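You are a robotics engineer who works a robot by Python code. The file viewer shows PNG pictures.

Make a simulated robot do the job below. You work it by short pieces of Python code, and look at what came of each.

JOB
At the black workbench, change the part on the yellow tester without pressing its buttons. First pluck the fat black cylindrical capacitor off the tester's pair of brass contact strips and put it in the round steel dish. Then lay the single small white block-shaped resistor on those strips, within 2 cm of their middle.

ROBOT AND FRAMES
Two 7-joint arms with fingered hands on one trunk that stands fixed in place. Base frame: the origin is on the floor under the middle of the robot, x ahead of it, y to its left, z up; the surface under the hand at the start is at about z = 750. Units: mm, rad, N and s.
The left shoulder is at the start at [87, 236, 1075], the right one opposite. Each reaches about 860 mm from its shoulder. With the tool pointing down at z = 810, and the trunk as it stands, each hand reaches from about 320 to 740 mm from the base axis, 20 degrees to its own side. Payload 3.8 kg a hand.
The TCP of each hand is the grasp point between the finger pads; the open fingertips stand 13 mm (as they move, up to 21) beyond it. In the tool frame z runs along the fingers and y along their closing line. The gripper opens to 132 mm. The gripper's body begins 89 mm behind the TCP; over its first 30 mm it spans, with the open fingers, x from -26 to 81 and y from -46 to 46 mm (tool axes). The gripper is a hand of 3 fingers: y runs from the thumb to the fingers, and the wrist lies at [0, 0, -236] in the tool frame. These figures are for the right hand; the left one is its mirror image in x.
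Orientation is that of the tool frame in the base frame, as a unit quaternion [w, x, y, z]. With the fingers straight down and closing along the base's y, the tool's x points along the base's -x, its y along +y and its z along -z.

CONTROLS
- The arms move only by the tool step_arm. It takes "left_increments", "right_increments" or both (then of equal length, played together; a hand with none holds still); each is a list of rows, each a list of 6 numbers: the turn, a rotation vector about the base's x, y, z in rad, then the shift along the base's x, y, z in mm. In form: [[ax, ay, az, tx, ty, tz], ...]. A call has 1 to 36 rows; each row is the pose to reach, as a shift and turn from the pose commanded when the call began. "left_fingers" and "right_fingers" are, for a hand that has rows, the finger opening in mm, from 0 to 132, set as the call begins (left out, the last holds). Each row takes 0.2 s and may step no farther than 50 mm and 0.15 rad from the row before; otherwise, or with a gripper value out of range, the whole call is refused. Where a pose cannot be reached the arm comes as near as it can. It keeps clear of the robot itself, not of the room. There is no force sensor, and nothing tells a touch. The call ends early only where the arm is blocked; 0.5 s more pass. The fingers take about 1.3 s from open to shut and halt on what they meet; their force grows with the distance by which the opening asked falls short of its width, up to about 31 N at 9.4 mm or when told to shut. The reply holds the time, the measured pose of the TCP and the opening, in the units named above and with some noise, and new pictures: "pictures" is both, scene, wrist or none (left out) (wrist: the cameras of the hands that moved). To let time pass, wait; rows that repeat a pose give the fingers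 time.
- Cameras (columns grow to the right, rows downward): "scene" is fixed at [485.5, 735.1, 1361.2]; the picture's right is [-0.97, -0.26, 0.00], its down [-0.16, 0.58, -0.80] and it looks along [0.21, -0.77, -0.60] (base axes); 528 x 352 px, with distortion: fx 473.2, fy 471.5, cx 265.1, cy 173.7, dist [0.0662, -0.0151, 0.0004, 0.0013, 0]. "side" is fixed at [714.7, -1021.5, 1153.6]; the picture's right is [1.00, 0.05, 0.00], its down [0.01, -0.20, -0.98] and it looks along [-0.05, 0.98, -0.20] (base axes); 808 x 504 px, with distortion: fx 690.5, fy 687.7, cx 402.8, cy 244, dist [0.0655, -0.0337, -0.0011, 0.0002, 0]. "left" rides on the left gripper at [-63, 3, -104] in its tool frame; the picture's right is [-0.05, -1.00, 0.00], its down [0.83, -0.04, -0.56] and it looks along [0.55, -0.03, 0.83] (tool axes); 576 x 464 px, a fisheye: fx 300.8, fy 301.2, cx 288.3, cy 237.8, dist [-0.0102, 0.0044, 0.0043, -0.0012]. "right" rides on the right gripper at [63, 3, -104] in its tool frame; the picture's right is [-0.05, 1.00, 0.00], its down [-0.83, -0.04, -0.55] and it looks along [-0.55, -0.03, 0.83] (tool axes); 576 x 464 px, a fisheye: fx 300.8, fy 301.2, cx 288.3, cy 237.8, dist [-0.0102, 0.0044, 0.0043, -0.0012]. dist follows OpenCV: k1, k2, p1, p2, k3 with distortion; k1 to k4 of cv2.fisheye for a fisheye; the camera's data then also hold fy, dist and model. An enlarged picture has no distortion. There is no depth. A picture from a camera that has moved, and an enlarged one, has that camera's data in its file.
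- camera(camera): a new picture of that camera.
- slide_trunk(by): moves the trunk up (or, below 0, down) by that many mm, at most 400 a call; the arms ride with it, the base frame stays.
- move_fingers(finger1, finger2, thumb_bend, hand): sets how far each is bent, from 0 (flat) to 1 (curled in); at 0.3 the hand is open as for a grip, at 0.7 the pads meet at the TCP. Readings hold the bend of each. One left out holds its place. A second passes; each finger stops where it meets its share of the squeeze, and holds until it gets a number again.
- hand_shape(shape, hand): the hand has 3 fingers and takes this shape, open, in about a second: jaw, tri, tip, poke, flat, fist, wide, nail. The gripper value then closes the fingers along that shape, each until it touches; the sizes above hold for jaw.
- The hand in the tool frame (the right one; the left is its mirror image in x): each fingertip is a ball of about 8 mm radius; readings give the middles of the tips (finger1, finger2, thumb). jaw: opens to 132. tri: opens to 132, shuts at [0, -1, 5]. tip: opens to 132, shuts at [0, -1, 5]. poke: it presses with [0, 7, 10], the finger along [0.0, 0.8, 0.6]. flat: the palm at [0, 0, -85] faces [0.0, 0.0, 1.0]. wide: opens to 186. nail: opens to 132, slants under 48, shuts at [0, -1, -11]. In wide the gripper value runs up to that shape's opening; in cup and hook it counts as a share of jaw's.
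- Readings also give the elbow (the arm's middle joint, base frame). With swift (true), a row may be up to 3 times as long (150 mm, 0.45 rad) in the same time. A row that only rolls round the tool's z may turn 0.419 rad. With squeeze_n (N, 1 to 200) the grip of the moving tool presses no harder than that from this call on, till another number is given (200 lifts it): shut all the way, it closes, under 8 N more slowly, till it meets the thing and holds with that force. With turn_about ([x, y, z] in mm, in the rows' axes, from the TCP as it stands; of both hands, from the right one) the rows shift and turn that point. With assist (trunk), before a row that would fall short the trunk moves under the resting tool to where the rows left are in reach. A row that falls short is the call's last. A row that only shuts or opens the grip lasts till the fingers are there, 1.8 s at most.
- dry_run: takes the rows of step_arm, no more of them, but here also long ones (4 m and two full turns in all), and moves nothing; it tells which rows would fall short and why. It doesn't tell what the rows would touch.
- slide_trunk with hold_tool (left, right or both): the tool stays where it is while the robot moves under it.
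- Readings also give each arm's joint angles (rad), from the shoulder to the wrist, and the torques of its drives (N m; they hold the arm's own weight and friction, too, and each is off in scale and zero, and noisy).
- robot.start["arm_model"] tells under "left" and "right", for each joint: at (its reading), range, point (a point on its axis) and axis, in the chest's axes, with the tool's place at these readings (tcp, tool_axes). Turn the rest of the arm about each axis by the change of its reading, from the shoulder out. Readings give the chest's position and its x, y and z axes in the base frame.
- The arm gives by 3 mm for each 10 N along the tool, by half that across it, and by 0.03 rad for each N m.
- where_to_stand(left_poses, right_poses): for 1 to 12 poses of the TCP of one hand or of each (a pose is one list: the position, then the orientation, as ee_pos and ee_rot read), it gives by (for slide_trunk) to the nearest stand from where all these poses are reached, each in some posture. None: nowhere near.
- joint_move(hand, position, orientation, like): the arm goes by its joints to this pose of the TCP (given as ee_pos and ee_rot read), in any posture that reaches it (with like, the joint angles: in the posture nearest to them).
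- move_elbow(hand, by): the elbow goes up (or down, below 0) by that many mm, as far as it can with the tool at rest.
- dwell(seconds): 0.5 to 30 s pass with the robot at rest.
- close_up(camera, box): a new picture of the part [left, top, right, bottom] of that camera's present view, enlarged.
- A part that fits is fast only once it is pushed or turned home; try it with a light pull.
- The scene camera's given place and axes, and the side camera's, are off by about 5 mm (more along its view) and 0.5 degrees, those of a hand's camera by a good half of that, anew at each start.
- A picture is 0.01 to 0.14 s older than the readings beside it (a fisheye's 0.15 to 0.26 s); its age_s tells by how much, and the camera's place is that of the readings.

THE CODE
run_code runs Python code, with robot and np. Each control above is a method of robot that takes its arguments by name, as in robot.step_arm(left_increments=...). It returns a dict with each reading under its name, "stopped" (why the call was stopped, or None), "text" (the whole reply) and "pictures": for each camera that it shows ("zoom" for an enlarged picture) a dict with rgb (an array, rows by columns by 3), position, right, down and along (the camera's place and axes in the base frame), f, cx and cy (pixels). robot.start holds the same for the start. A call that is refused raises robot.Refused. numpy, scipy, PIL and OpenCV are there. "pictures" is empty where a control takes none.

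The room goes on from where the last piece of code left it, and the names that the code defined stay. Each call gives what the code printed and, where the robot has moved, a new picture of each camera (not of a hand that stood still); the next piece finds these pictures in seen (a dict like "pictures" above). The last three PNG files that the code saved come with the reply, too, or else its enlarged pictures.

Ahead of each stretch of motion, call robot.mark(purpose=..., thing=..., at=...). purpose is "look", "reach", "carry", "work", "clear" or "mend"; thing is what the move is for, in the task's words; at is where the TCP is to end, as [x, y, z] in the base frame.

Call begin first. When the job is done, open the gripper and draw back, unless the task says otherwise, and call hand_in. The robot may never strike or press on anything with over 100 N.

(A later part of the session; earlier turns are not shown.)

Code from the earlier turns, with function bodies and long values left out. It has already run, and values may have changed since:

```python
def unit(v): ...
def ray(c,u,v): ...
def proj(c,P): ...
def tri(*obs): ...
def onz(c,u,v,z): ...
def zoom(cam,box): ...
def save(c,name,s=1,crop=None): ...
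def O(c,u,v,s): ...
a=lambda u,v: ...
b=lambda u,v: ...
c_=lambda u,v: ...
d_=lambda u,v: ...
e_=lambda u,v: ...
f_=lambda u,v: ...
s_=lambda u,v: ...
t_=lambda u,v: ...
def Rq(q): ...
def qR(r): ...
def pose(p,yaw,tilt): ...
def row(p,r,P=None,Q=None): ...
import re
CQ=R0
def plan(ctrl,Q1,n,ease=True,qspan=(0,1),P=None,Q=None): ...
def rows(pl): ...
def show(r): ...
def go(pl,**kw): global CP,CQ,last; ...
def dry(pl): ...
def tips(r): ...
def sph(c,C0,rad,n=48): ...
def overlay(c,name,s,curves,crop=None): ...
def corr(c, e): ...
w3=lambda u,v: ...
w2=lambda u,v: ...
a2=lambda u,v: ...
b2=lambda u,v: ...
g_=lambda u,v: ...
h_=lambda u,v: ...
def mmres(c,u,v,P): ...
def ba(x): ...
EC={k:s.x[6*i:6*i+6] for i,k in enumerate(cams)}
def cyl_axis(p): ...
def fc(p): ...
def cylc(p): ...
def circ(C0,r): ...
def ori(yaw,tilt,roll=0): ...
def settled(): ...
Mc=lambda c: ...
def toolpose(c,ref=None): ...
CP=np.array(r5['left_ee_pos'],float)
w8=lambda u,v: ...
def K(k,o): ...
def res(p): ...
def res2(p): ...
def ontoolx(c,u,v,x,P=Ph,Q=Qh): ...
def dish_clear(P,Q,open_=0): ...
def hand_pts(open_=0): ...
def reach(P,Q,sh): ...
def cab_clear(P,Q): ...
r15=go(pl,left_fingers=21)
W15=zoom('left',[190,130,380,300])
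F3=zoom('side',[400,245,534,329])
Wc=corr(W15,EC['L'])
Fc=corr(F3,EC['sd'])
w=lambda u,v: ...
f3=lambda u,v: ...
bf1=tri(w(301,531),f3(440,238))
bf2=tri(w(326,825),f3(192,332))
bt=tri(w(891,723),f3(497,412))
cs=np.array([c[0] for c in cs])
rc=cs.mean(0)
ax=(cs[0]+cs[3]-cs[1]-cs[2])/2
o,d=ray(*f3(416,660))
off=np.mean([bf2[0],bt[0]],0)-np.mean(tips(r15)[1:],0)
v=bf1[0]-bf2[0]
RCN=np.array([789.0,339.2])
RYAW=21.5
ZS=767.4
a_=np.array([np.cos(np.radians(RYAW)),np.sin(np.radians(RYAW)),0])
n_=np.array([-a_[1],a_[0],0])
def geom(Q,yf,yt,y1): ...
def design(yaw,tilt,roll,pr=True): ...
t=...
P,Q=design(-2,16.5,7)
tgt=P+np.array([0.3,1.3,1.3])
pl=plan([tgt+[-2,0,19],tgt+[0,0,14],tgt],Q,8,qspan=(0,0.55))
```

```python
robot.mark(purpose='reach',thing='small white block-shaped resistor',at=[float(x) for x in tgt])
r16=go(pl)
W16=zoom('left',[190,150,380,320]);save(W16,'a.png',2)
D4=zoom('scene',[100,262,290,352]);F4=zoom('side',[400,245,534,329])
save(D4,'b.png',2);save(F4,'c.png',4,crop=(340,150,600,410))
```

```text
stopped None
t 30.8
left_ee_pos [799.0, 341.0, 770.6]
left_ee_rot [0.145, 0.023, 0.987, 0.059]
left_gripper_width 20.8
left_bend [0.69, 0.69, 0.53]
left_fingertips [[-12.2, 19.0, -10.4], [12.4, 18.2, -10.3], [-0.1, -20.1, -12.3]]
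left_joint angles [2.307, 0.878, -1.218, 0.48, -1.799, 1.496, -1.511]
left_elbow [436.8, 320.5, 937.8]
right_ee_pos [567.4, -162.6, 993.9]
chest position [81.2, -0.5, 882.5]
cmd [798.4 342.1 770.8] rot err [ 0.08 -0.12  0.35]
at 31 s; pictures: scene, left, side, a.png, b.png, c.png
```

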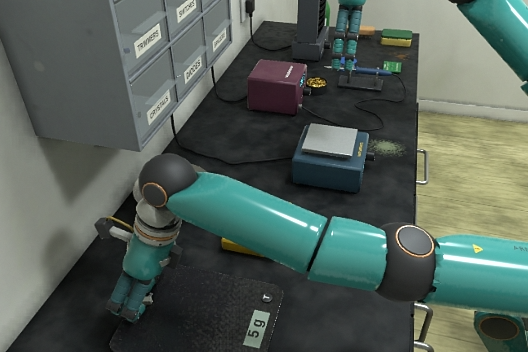

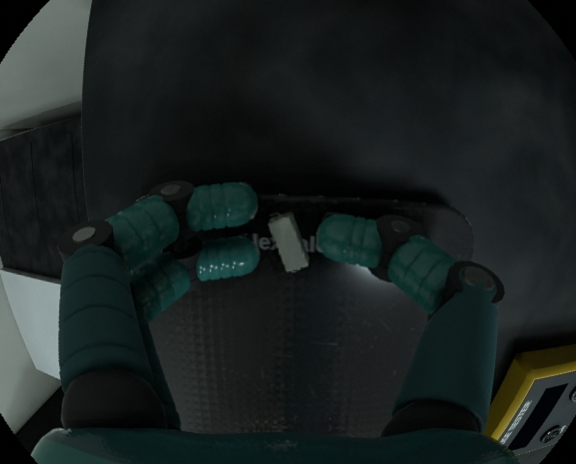

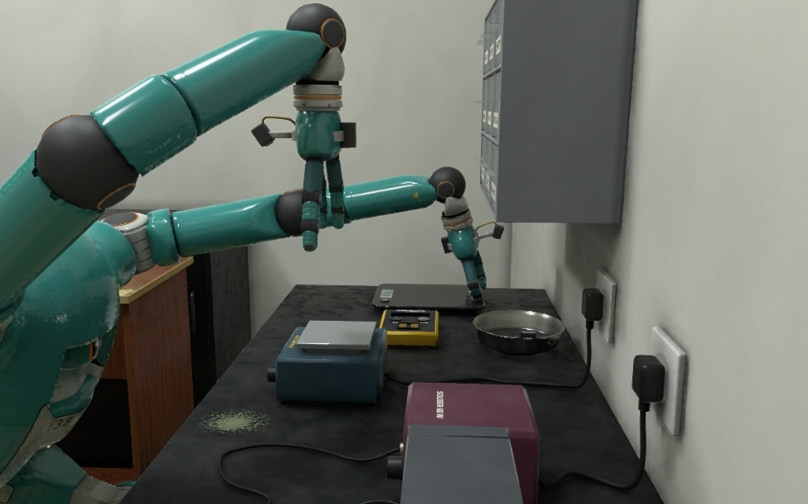

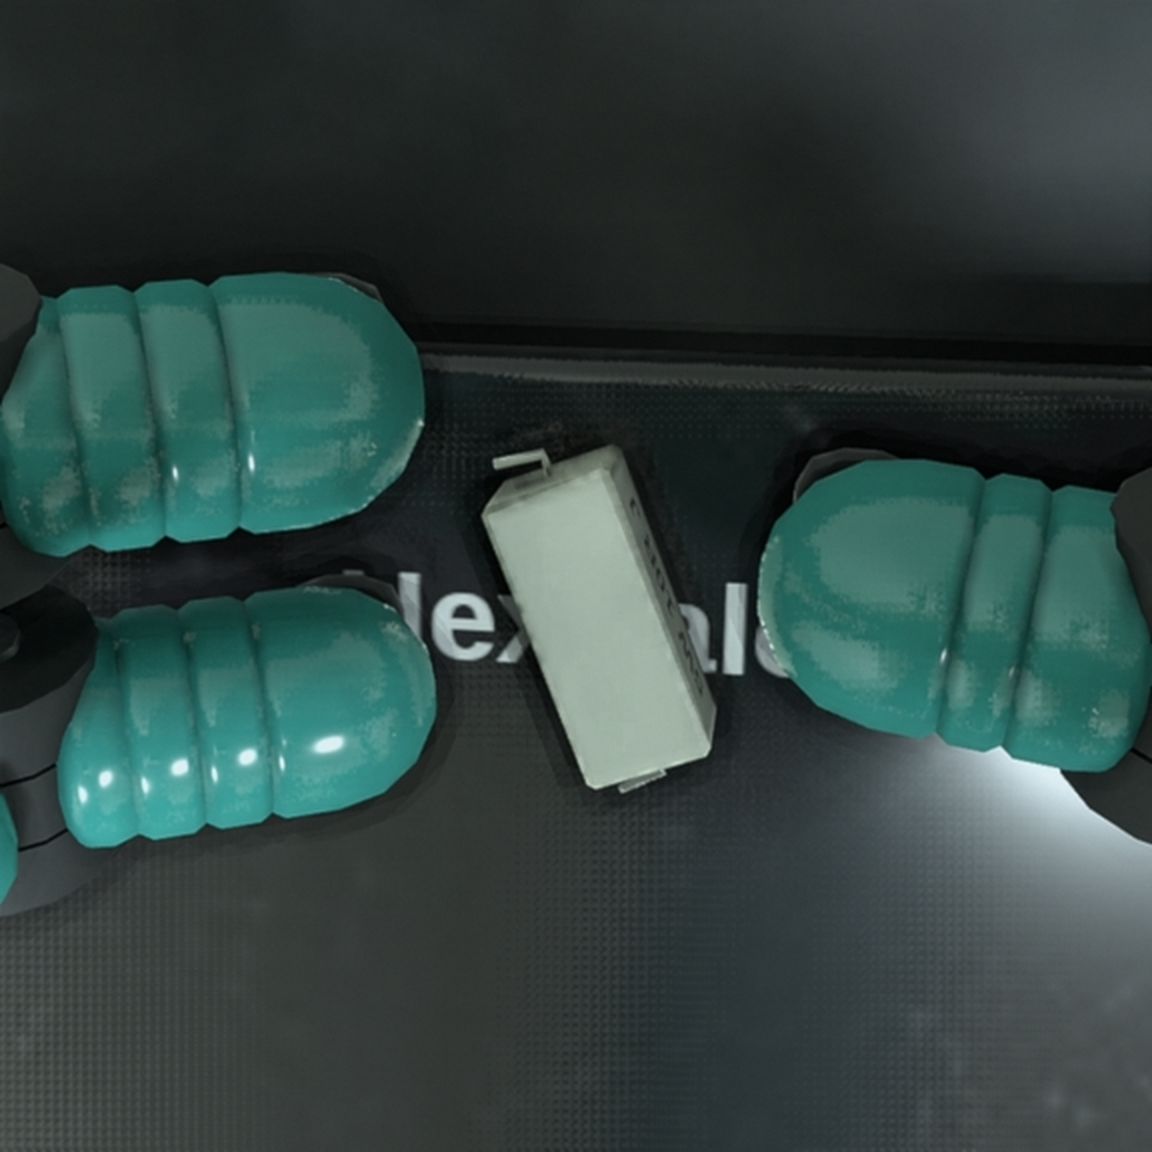

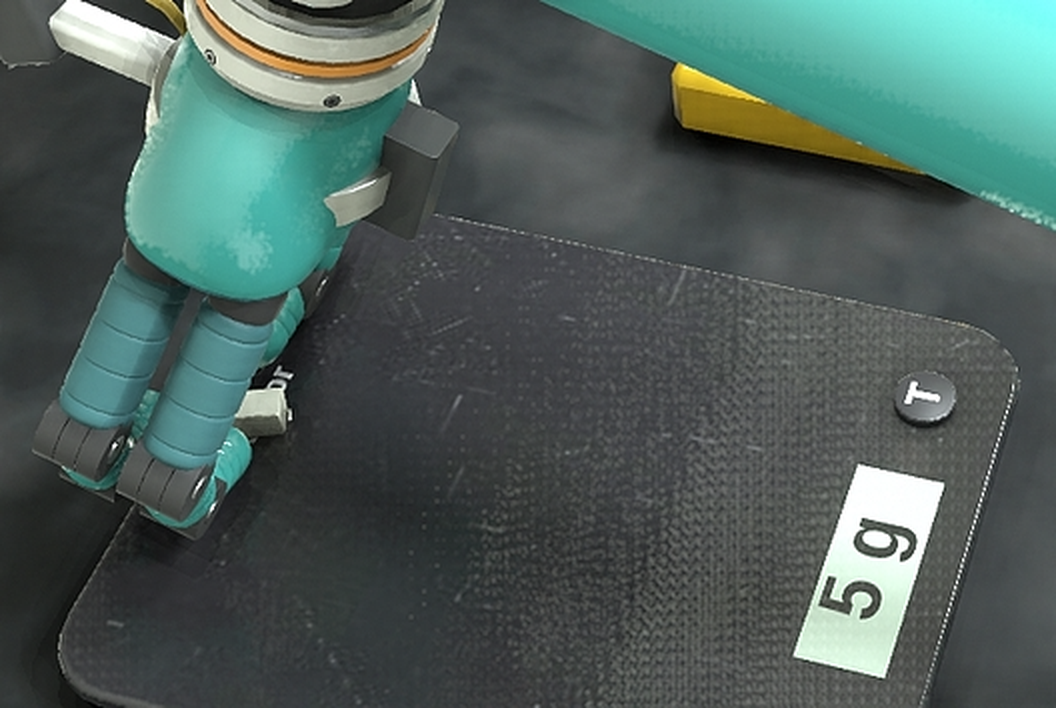

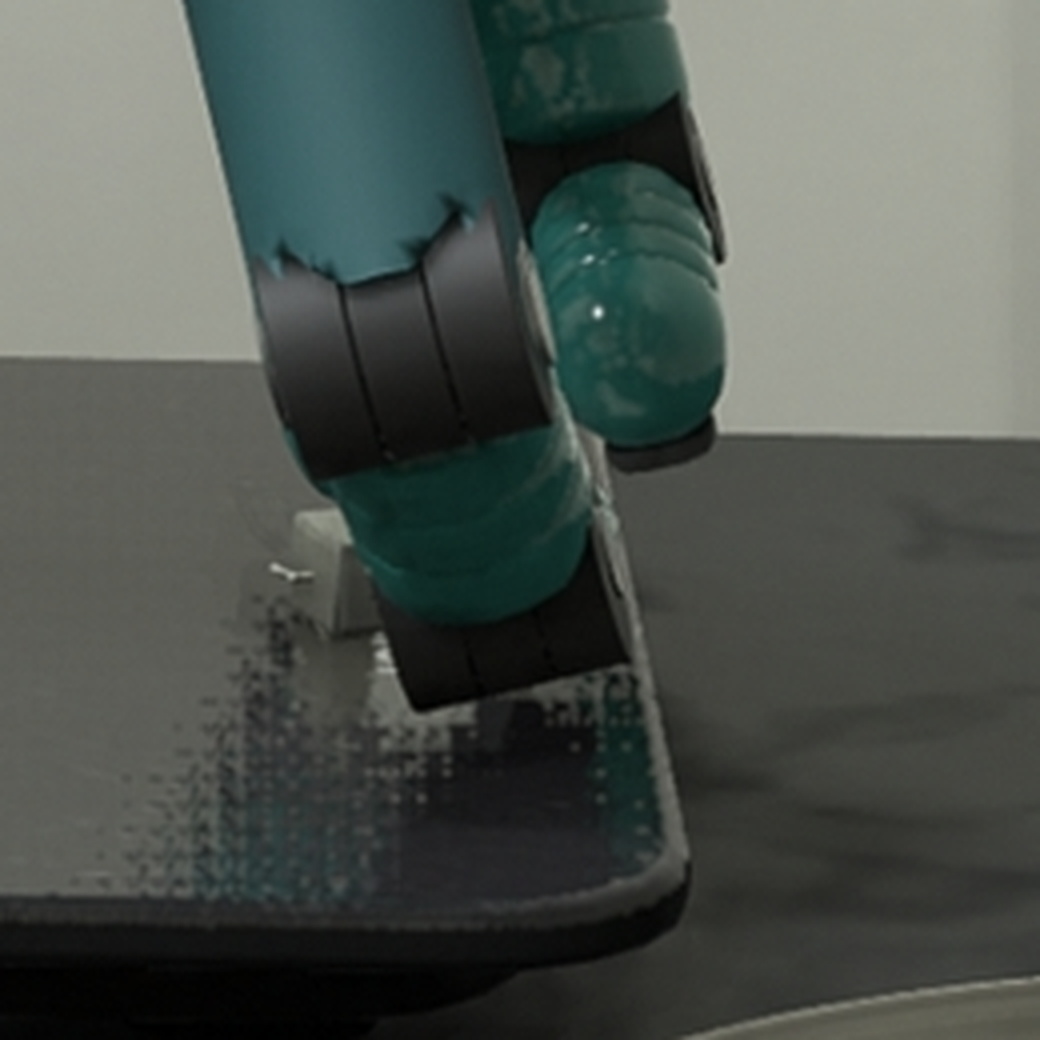

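```python
Wc=corr(W16,EC['L']);Fc=corr(F4,EC['sd'])
w=lambda u,v:O(Wc,u,v,2); f4=lambda u,v:O(Fc,u+1360,v+600,4)
T=tips(r16);print(np.round(T,1))
b1=tri(w(297,400),f4(632,354));print(b1)
dz=b1[0][2]-T[0][2]
bb=[onz(*w(297,400),T[0][2]+dz),onz(*w(323,700),T[1][2]+dz),onz(*w(893,596),T[2][2]+dz)]
cs=np.array([onz(*w(*p),776.1) for p in((606,474),(711,751),(590,790),(484,516))]);rc=cs.mean(0)
print(np.round(bb,1),cs,rc)
for t in bb: print(((t-rc)@a_).round(1),((t-rc)@n_).round(1),(t[2]-ZS).round(1))
```

```text
[[808.2 357.9 786.3]
 [784.7 358.7 779.1]
 [795.  319.7 779.8]]
(array([806.5, 356. , 786.2]), [0.0, 0.0])
[[806.5 356.  786.2]
 [784.1 357.  779. ]
 [793.8 318.5 779.8]] [[800.3 337.8 776.1]
 [780.7 330.  776.1]
 [777.2 338.5 776.1]
 [797.  346.1 776.1]] [788.8 338.1 776.1]
23.0 10.2 18.8
2.6 19.3 11.6
-2.5 -20.1 12.4
at 31 s; pictures: none, as the robot has not moved
```

```python
tgt=CP+np.array([0,0.3,-1.1])
robot.mark(purpose='reach',thing='small white block-shaped resistor',at=[float(x) for x in tgt])
r=go([(tgt,CQ)])
r17=go([(CP,CQ)],left_fingers=0,squeeze_n=5)
W17=zoom('left',[190,150,380,320]);save(W17,'a.png',2)
D4=zoom('scene',[100,262,290,352]);F4=zoom('side',[400,245,534,329])
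save(D4,'b.png',2);save(F4,'c.png',4,crop=(340,150,600,410))
```

```text
stopped None
t 31.3
left_ee_pos [798.1, 340.3, 769.1]
left_ee_rot [0.146, 0.024, 0.987, 0.059]
left_gripper_width 20.8
left_bend [0.69, 0.69, 0.53]
left_fingertips [[-12.2, 19.0, -10.4], [12.4, 18.2, -10.3], [-0.1, -20.1, -12.3]]
left_joint angles [2.304, 0.88, -1.216, 0.487, -1.799, 1.494, -1.508]
left_elbow [434.6, 321.3, 935.0]
right_ee_pos [567.3, -162.6, 993.9]
chest position [81.2, -0.5, 882.5]
cmd [798.4 342.4 769.7] rot err [ 0.09 -0.22  0.23]
stopped None
t 32.6
left_ee_pos [798.0, 340.3, 769.3]
left_ee_rot [0.146, 0.024, 0.987, 0.059]
left_gripper_width 3.2
left_bend [0.75, 0.74, 0.89]
left_fingertips [[-12.4, 6.0, -11.3], [11.9, 8.5, -10.5], [-0.6, -12.2, -11.9]]
left_joint angles [2.304, 0.88, -1.216, 0.485, -1.799, 1.496, -1.508]
left_elbow [434.6, 321.3, 935.0]
right_ee_pos [567.3, -162.7, 993.9]
chest position [81.2, -0.5, 882.5]
cmd [798.4 342.4 769.7] rot err [ 0.09 -0.22  0.23]
at 33 s; pictures: scene, left, side, a.png, b.png, c.png
```

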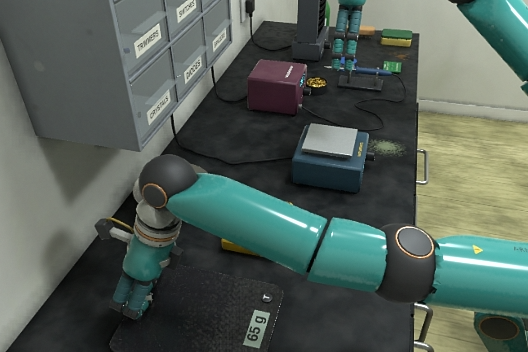

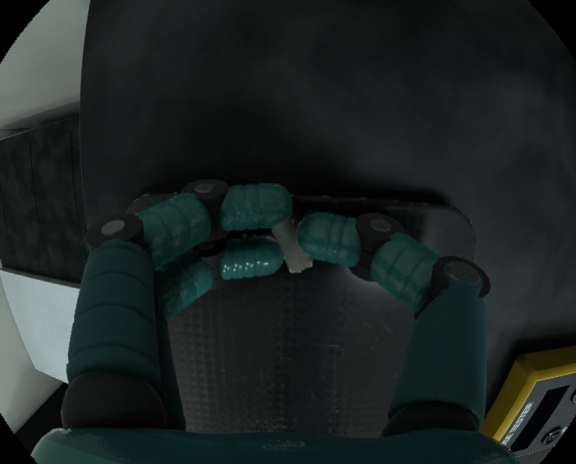

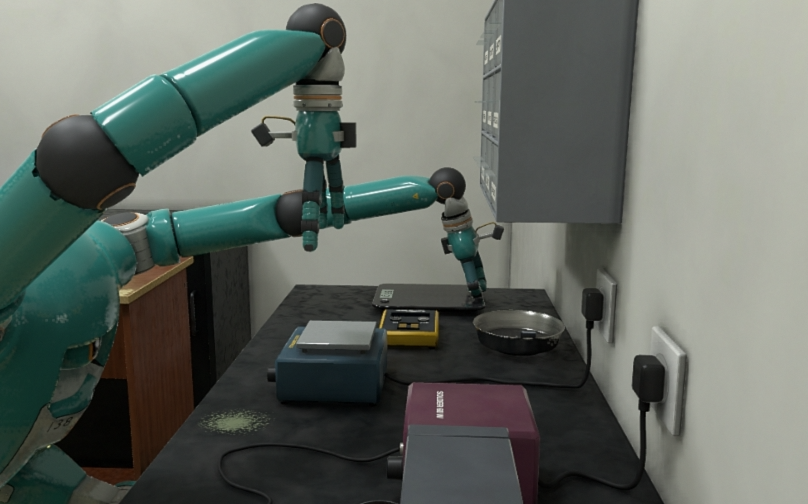

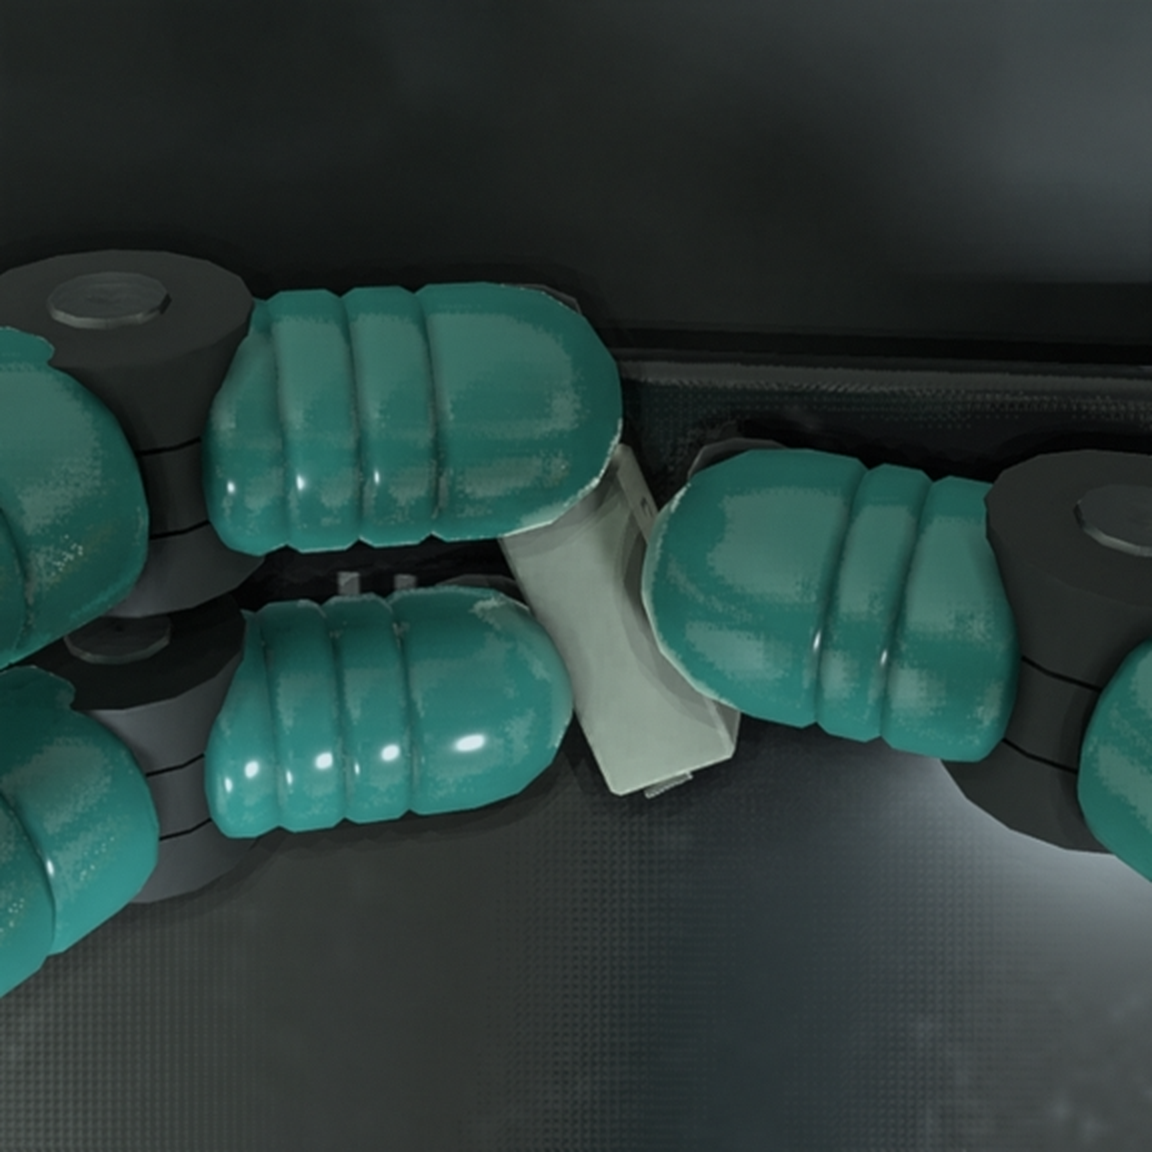

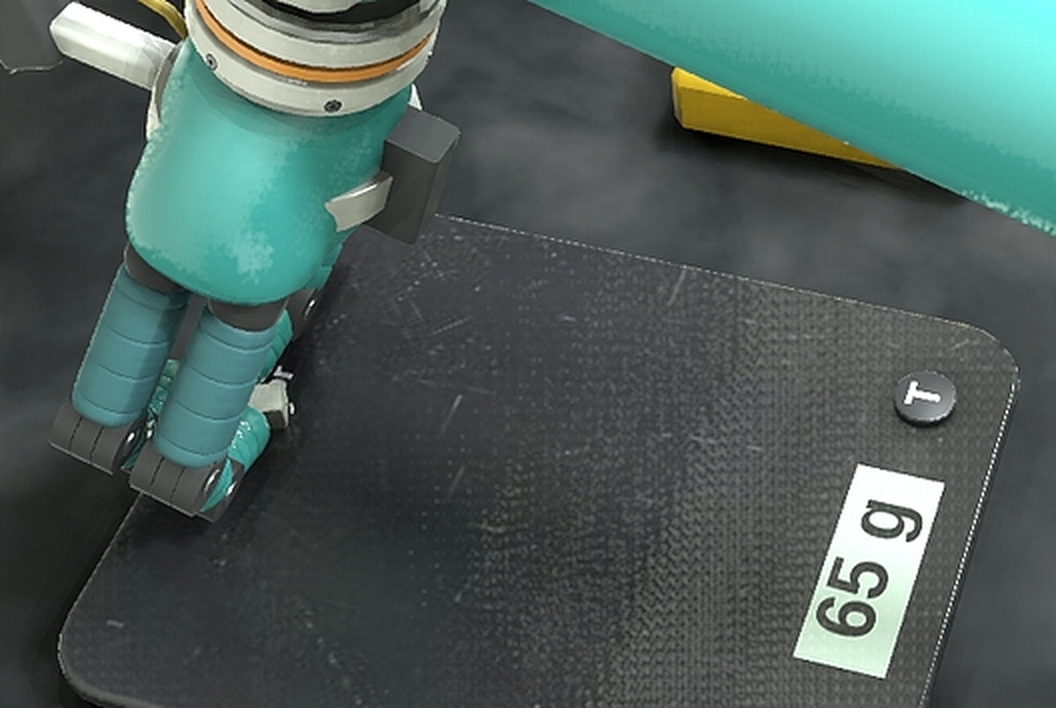

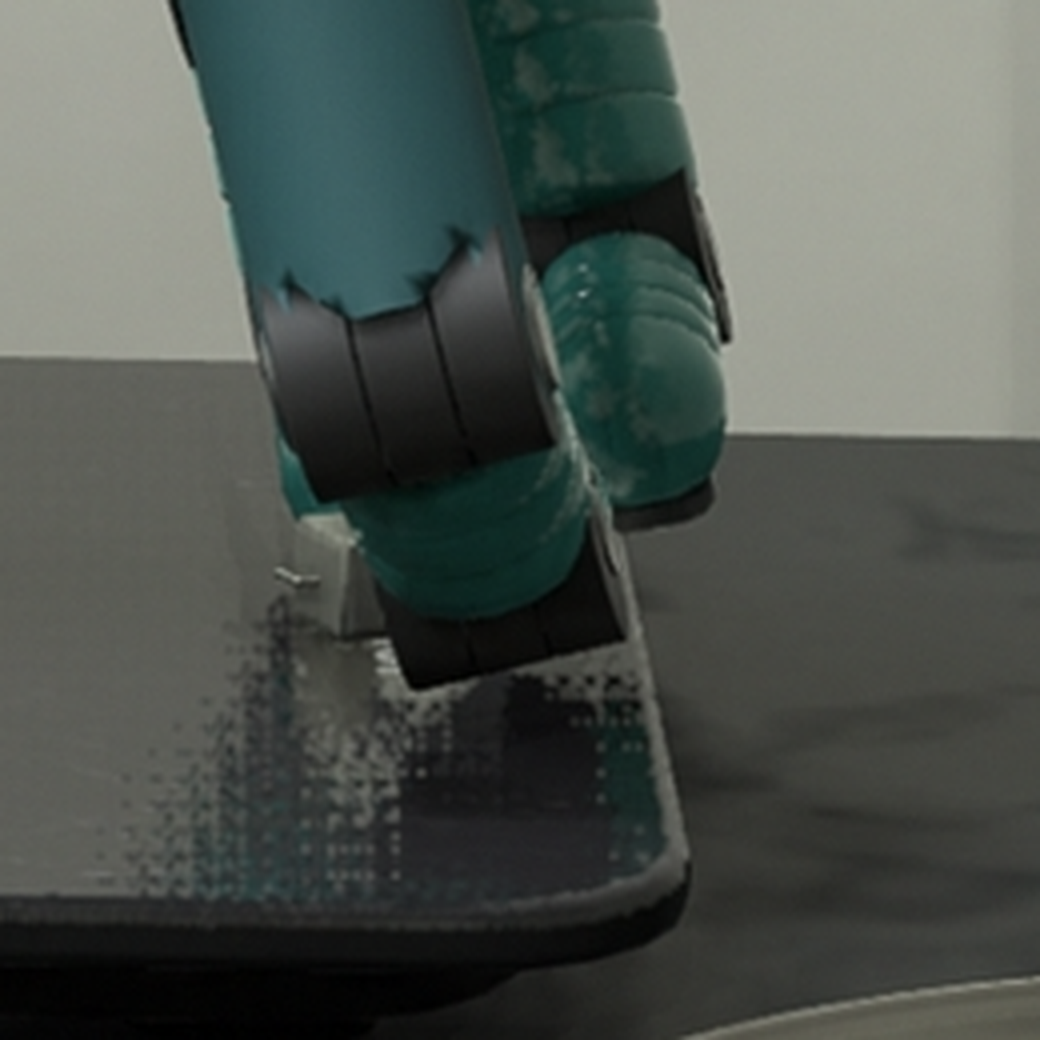

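```python
p=CP.copy()
robot.mark(purpose='carry',thing='small white block-shaped resistor',at=[float(x) for x in p+[-9,-1,24]])
r18=go([(p+d,CQ) for d in([0,0,4],[-1.5,0,11],[-5,-.5,18],[-9,-1,24])])
W18=zoom('left',[190,150,380,320]);save(W18,'a.png',2)
D5=zoom('scene',[100,262,290,352]);F5=zoom('side',[400,245,534,329])
save(D5,'b.png',2);save(F5,'c.png',4,crop=(320,100,600,380))
```

```text
stopped None
t 33.9
left_ee_pos [788.1, 340.7, 794.4]
left_ee_rot [0.145, 0.024, 0.987, 0.059]
left_gripper_width 2.2
left_bend [0.76, 0.74, 0.88]
left_fingertips [[-12.4, 6.0, -11.3], [11.8, 9.6, -9.7], [-0.6, -12.2, -11.9]]
left_joint angles [2.33, 0.932, -1.215, 0.579, -1.796, 1.546, -1.466]
left_elbow [435.3, 336.5, 948.0]
right_ee_pos [567.3, -162.6, 994.0]
chest position [81.2, -0.5, 882.5]
cmd [789.4 341.4 793.7] rot err [ 0.09 -0.11  0.24]
at 34 s; pictures: scene, left, side, a.png, b.png, c.png
```

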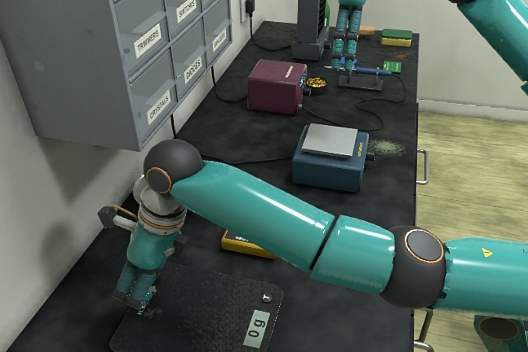

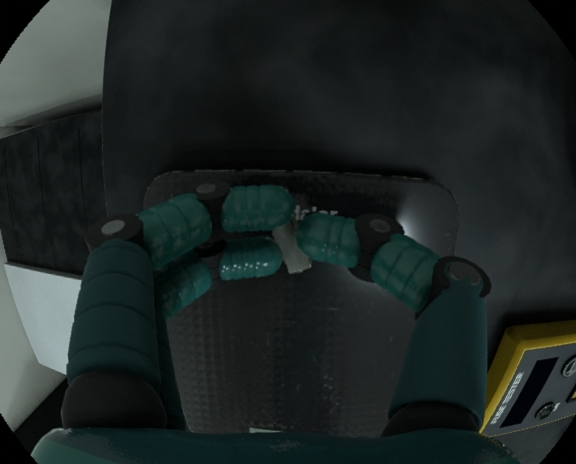

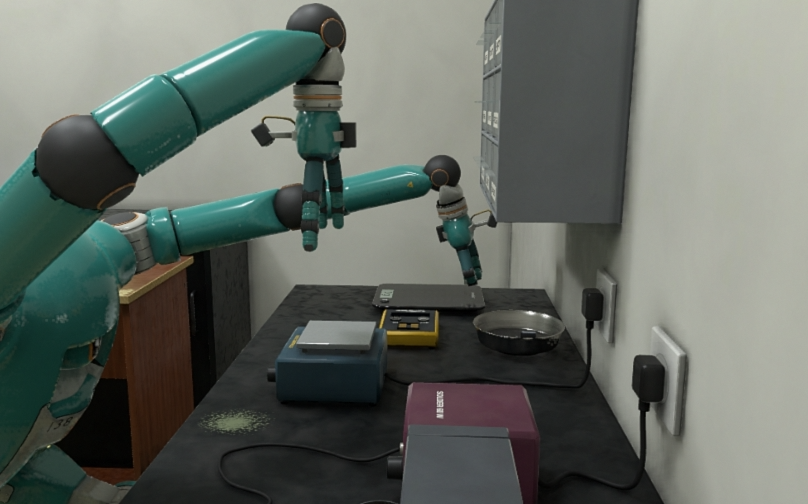

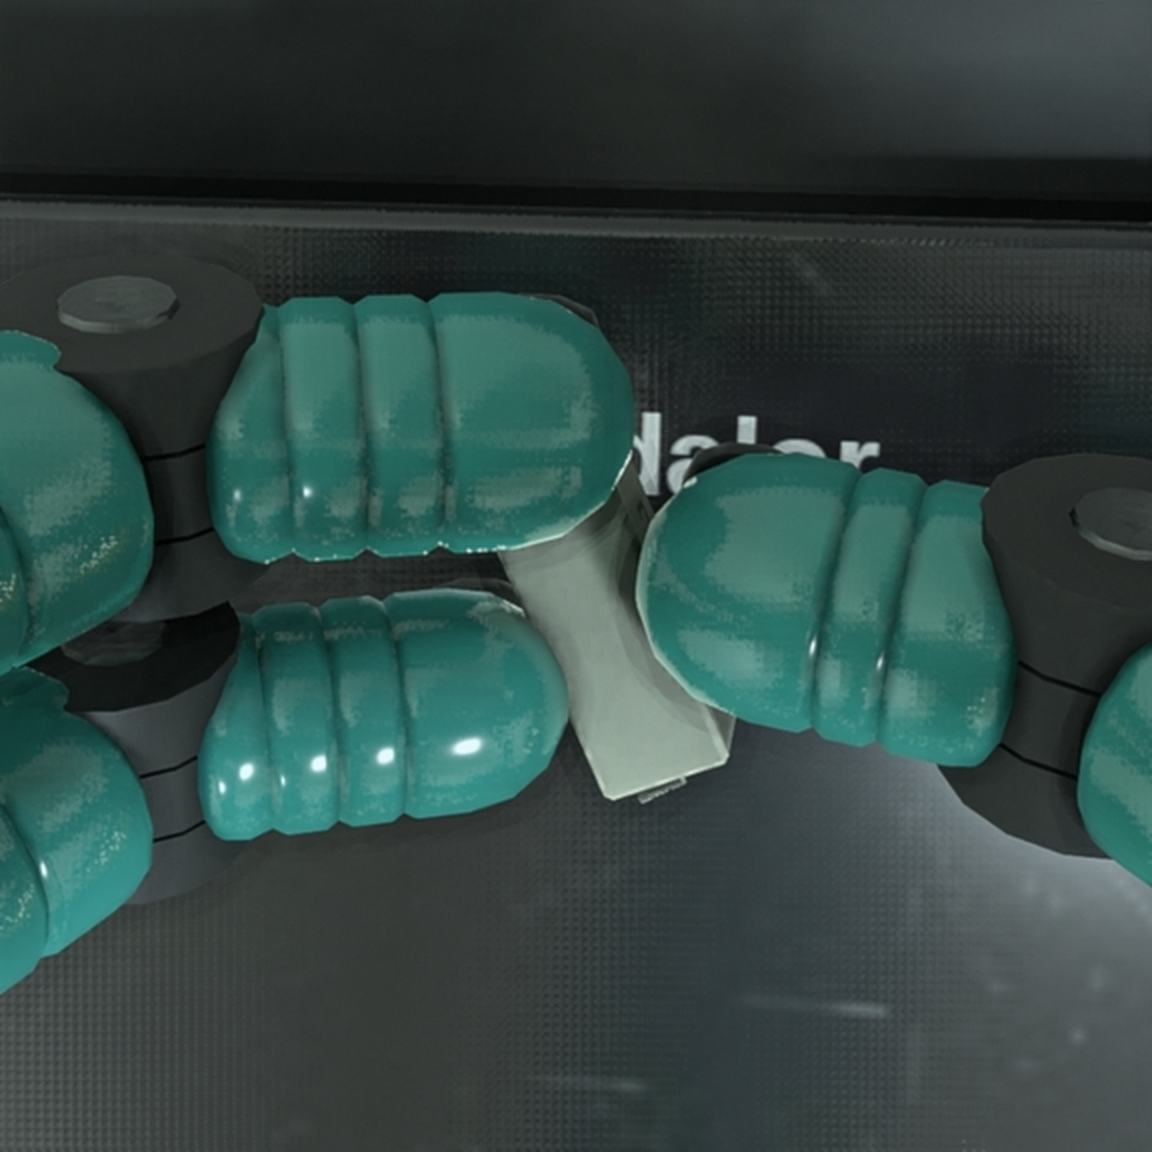

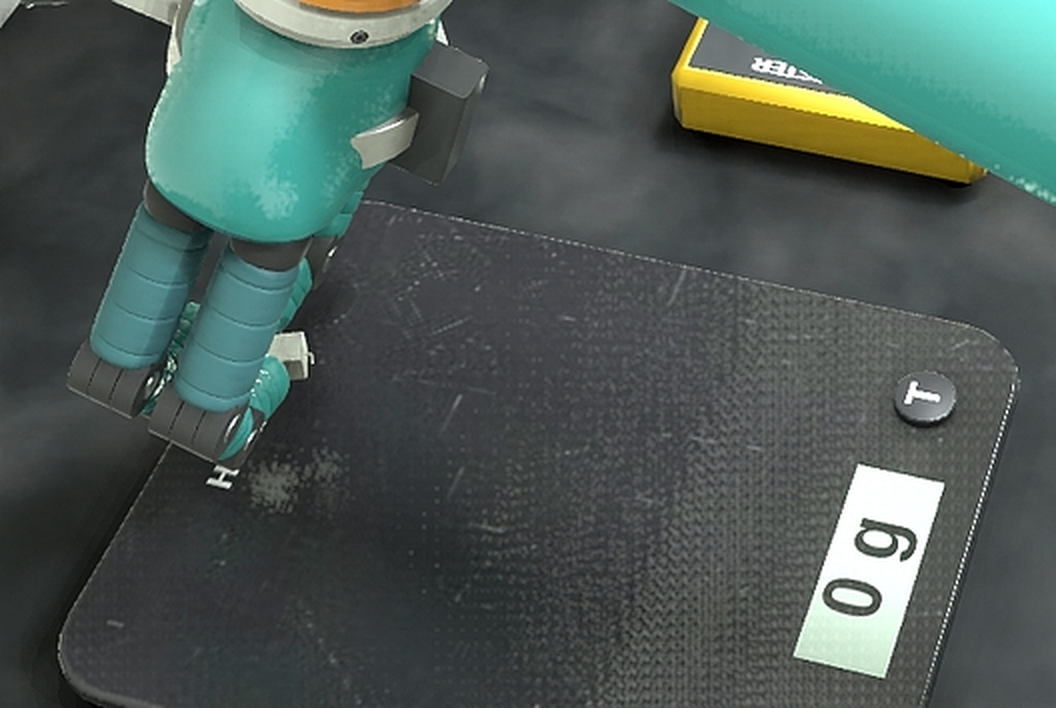

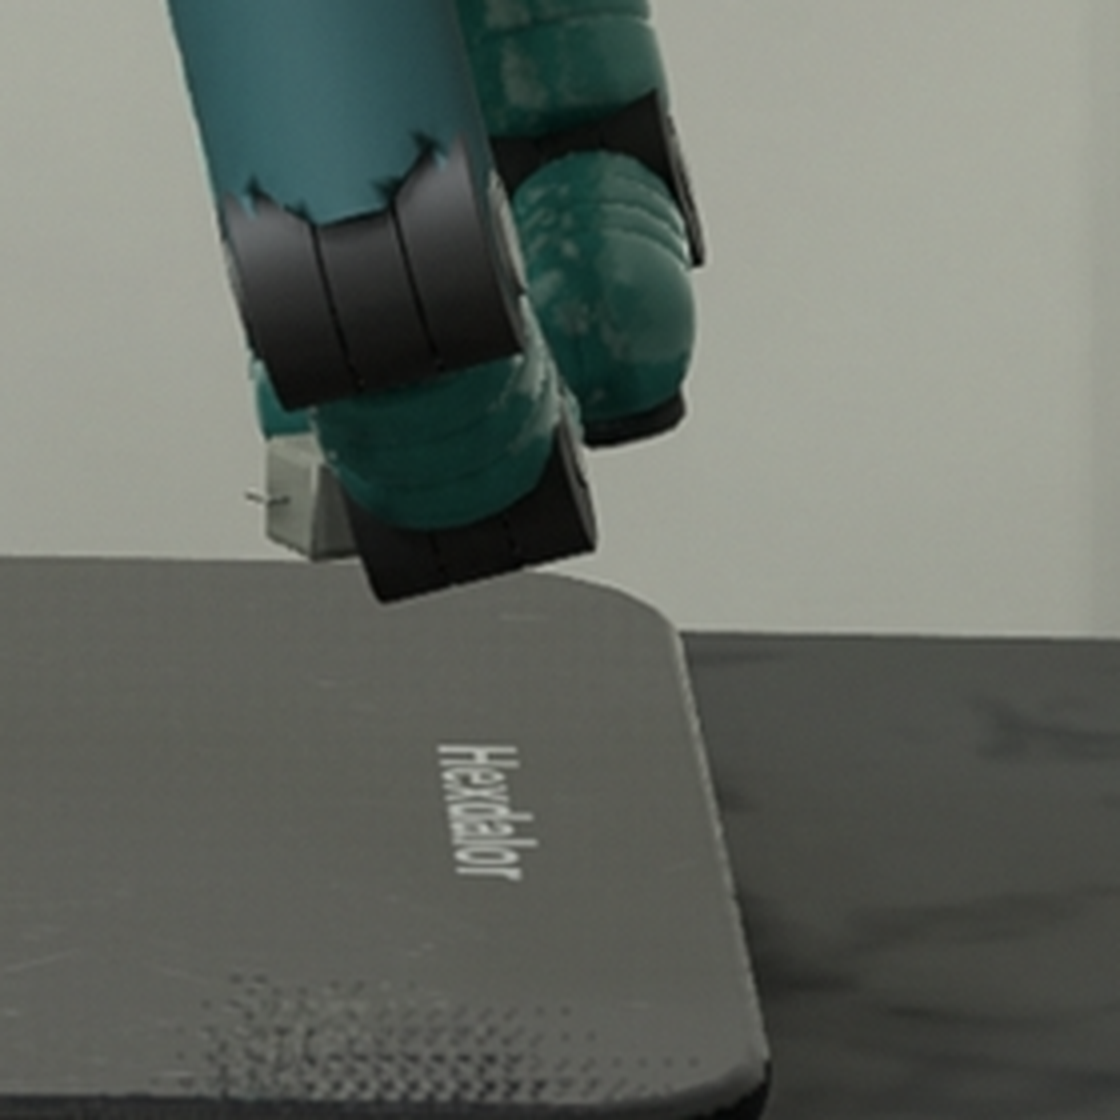

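```python
Qp=ori(-25,16.5,7)
pl=plan([(762,335,822),(700,220,826),(676,100,824),(676.7,91.2,797)],Qp,13,qspan=(0.05,0.85))
print([(p.round(0).tolist(),cab_clear(p,q)) for p,q in pl]); dry(pl)
robot.mark(purpose='carry',thing='small white block-shaped resistor',at=[676.7,91.2,797])
r19=go(pl)
W19=zoom('left',[190,130,380,320]);save(W19,'a.png',2)
A19=zoom('scene',[222,172,310,237]);B19=zoom('side',[345,275,479,359])
save(A19,'b.png',2);save(B19,'c.png',4,crop=(240,110,520,360))
```

```text
[([786.0, 340.0, 797.0], 30.3), ([777.0, 333.0, 804.0], 30.9), ([764.0, 318.0, 810.0], 34.5), ([750.0, 296.0, 815.0], 30.2), ([736.0, 269.0, 818.0], 34.5), ([723.0, 240.0, 820.0], 38.0), ([710.0, 209.0, 821.0], 44.4), ([699.0, 178.0, 820.0], 52.6), ([690.0, 149.0, 818.0], 61.3), ([683.0, 124.0, 814.0], 69.5), ([679.0, 105.0, 808.0], 76.5), ([677.0, 94.0, 801.0], 82.8), ([677.0, 91.0, 797.0], 85.9)]
every row is in reach
left fingertips at the last pose, as now bent (base frame): [[686.0, 91.0, 812.0], [668.0, 104.0, 804.0], [669.0, 80.0, 806.0]]
stopped None
t 36.8
left_ee_pos [678.2, 89.4, 797.1]
left_ee_rot [0.151, 0.221, 0.963, 0.027]
left_gripper_width 2.2
left_bend [0.76, 0.74, 0.88]
left_fingertips [[-12.4, 6.0, -11.3], [11.8, 9.6, -9.7], [-0.6, -12.2, -11.9]]
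left_joint angles [2.313, 0.895, -1.154, 1.389, -1.719, 1.656, -1.028]
left_elbow [432.3, 327.0, 944.1]
right_ee_pos [567.4, -162.6, 993.9]
chest position [81.2, -0.5, 882.5]
cmd [676.7  91.2 797. ] rot err [-0.09  0.24  0.15]
at 37 s; pictures: scene, left, side, a.png, b.png, c.png
```

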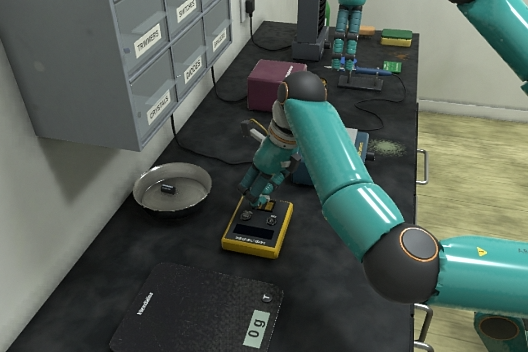

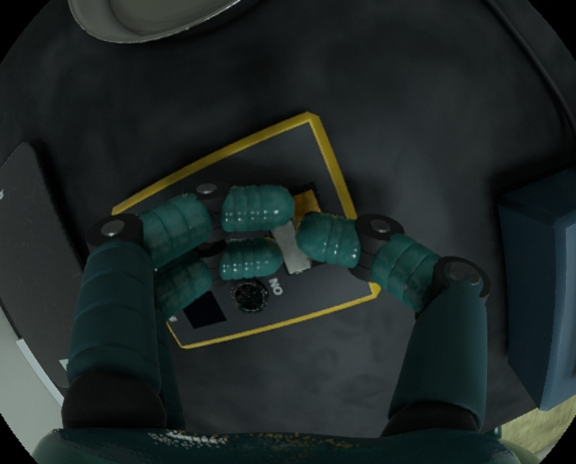

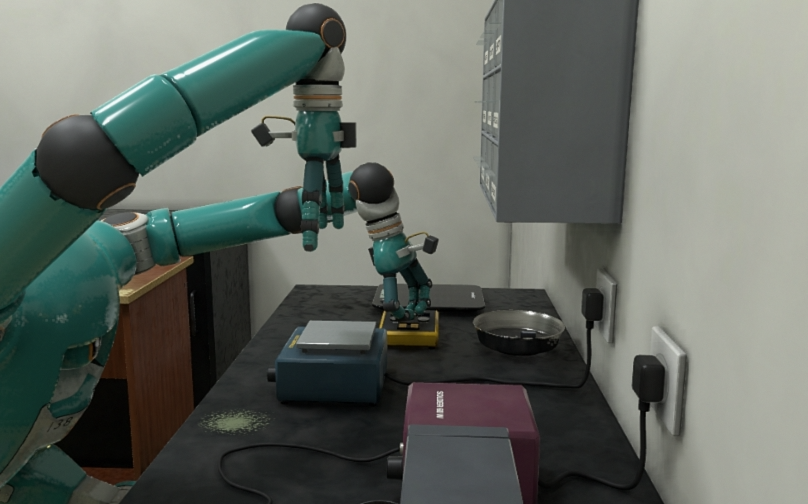

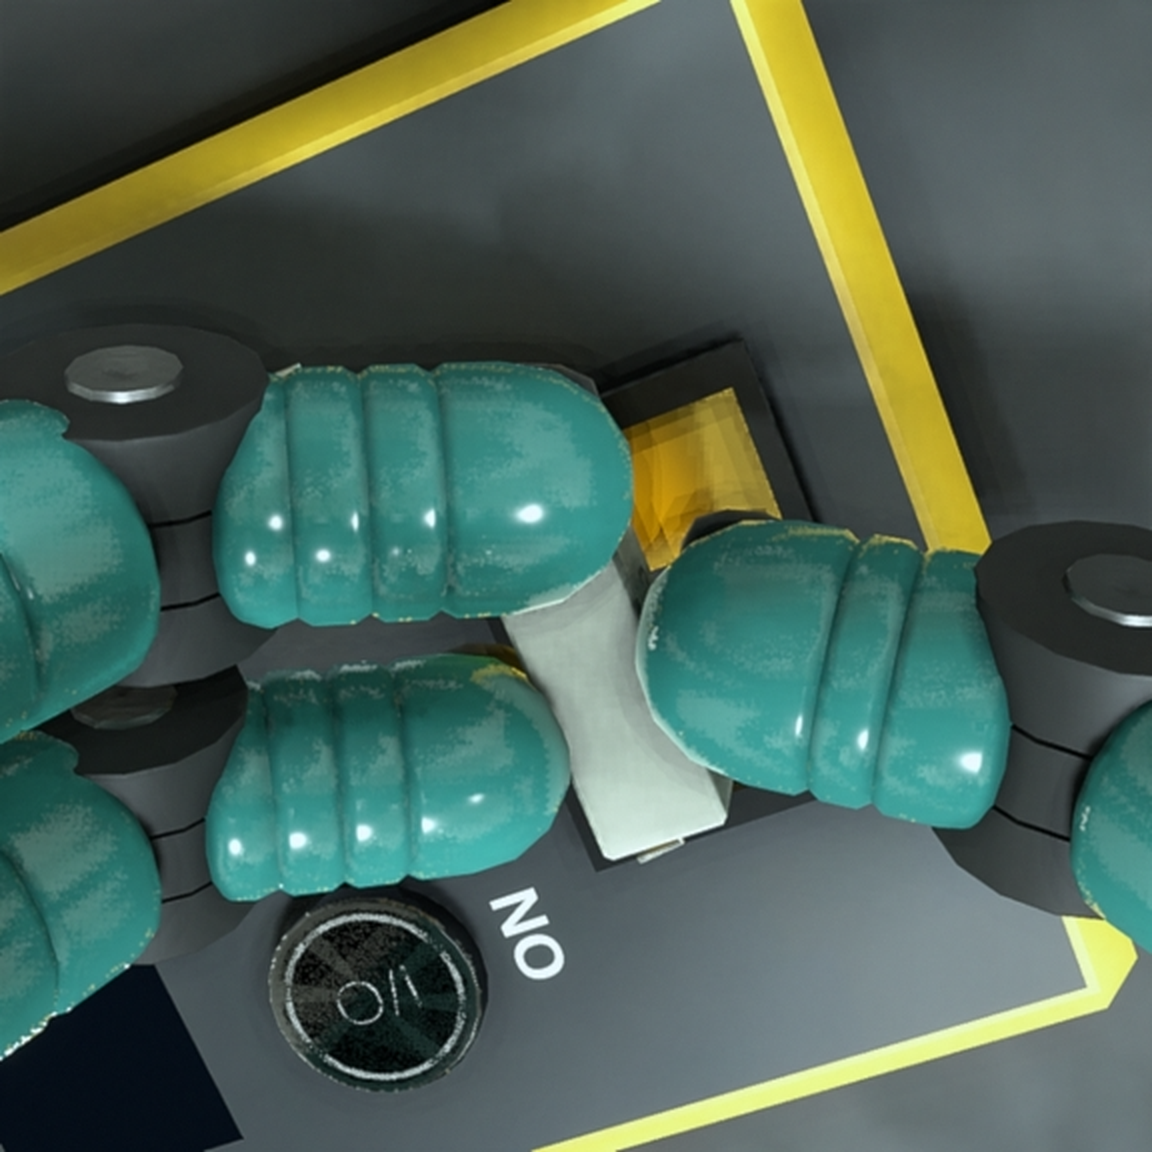

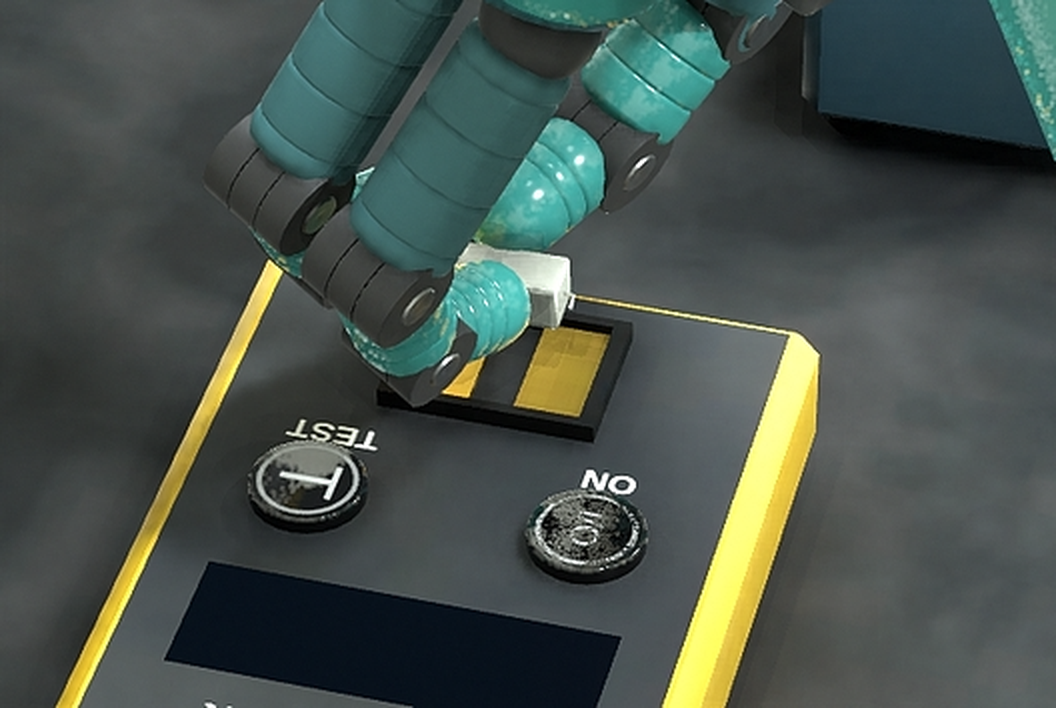

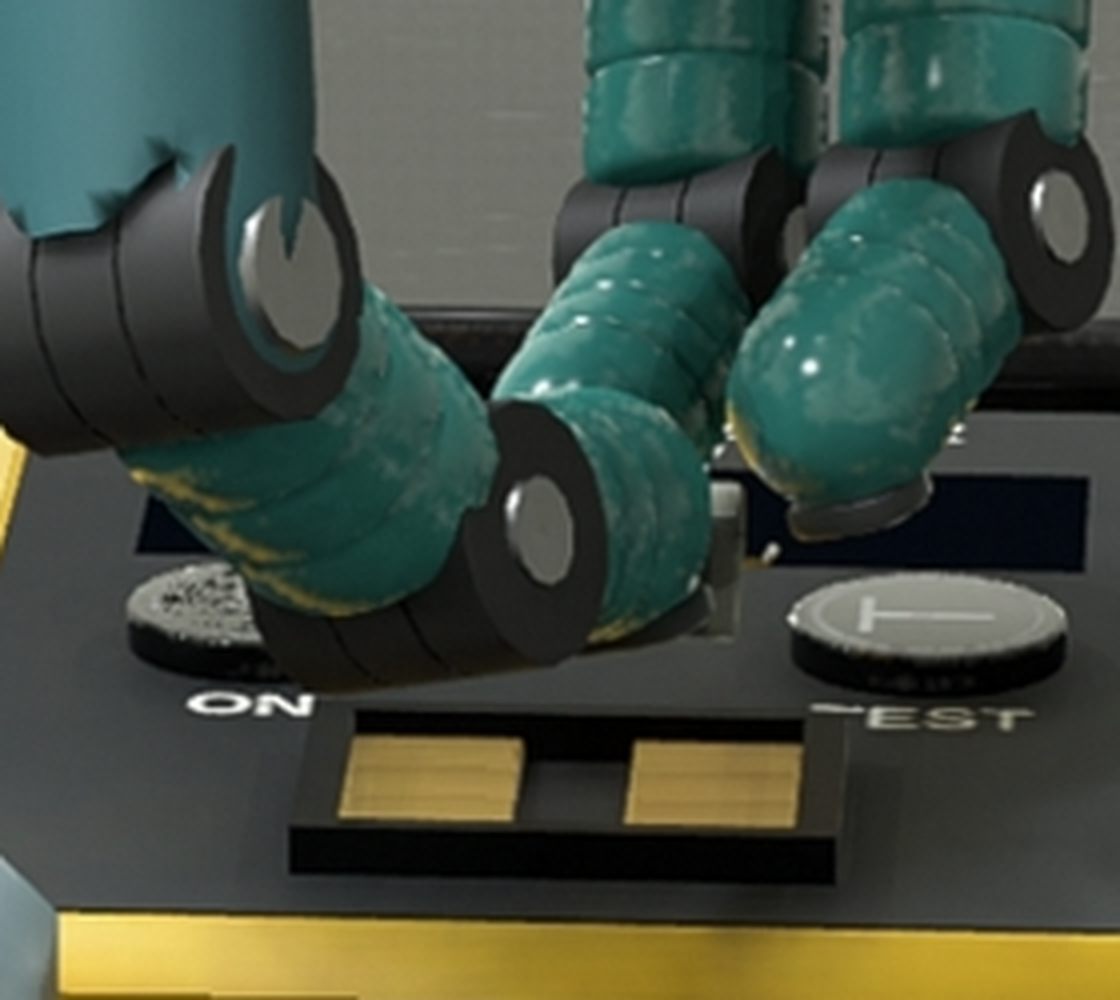

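```python
Ac=corr(A19,EC['sc']);Bc=corr(B19,EC['sd']);Wc=corr(W19,EC['L'])
aa=lambda u,v:O(Ac,u,v,2); bb_=lambda u,v:O(Bc,u+960,v+440,4); w=lambda u,v:O(Wc,u,v,2)
print(tri(aa(570,257),w(727,820)),tri(aa(553,289),w(606,858)))
print(onz(*aa(570,257),804.1),onz(*aa(553,289),804.1),onz(*aa(555,328),795.2))
def ony(c,u,v,y): o,d=ray(c,u,v); return (o+d*(y-o[1])/d[1]).round(1)
print('side +x end',ony(*bb_(742,490),85),ony(*bb_(739,639),85))
print('frame',ony(*bb_(289,824),77.5),ony(*bb_(836,838),78.1),'strip far edge',ony(*bb_(524,738),102.5),ony(*bb_(635,741),102.5))
print('thumb knuckle low',ony(*bb_(305,697),63))
print('wrist block',onz(*w(727,820),804.1),onz(*w(606,858),804.1),onz(*w(503,618),804.1))
T=tips(r19);print(np.round(T,1))
Q=Rq(r19['left_ee_rot']);P=np.array(r19['left_ee_pos'])
for nm,t in(('thumb knuckle',(11,-35,-17+10.5)),('f2 knuckle',(21,30,-15+9)),('f1 knuckle',(-3,26,-15+9))): print(nm,(P+Q.apply(t)).round(1))
```

```text
(array([657.6,  85.6, 803.5]), [0.6, 0.6]) (array([658. ,  94.8, 803.8]), [0.7, 0.7])
[657.8  86.8 804.1] [658.5  95.6 804.1] [658.2  95.2 795.2]
side +x end [679.7  85.  806.6] [679.6  85.  795.8]
frame [648.8  77.5 784.1] [686.6  78.1 783.8] strip far edge [663.8 102.5 782.4] [671.6 102.5 782.4]
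thumb knuckle low [650.8  63.  798.1]
wrist block [657.2  85.3 804.1] [657.4  94.4 804.1] [676.3  94.4 804.1]
[[687.9  89.6 812. ]
 [669.2 103.3 804.2]
 [670.   78.3 807.2]]
thumb knuckle [652.2  62.7 796.1]
f2 knuckle [670.9 125.6 800.5]
f1 knuckle [689.8 111.6 806.7]
at 37 s; pictures: none, as the robot has not moved
```

```python
tgt=CP+np.array([-1.0,1.3,-11.9])
robot.mark(purpose='carry',thing='small white block-shaped resistor',at=[float(x) for x in tgt])
r20=go(plan([tgt+[0,0,6],tgt],CQ,4))
A20=zoom('scene',[222,172,310,237]);B20=zoom('side',[345,275,479,359])
save(A20,'b.png',2);save(B20,'c.png',4,crop=(240,110,520,360))
```

```text
stopped None
t 37.9
left_ee_pos [676.1, 90.6, 784.3]
left_ee_rot [0.151, 0.222, 0.963, 0.027]
left_gripper_width 2.2
left_bend [0.76, 0.74, 0.88]
left_fingertips [[-12.4, 6.0, -11.3], [11.8, 9.6, -9.7], [-0.6, -12.2, -11.9]]
left_joint angles [2.292, 0.902, -1.157, 1.41, -1.728, 1.641, -1.019]
left_elbow [438.9, 329.7, 937.5]
right_ee_pos [567.4, -162.7, 993.9]
chest position [81.2, -0.5, 882.5]
cmd [675.7  92.5 785.1] rot err [-0.07  0.24  0.04]
at 38 s; pictures: scene, left, side, b.png, c.png
```

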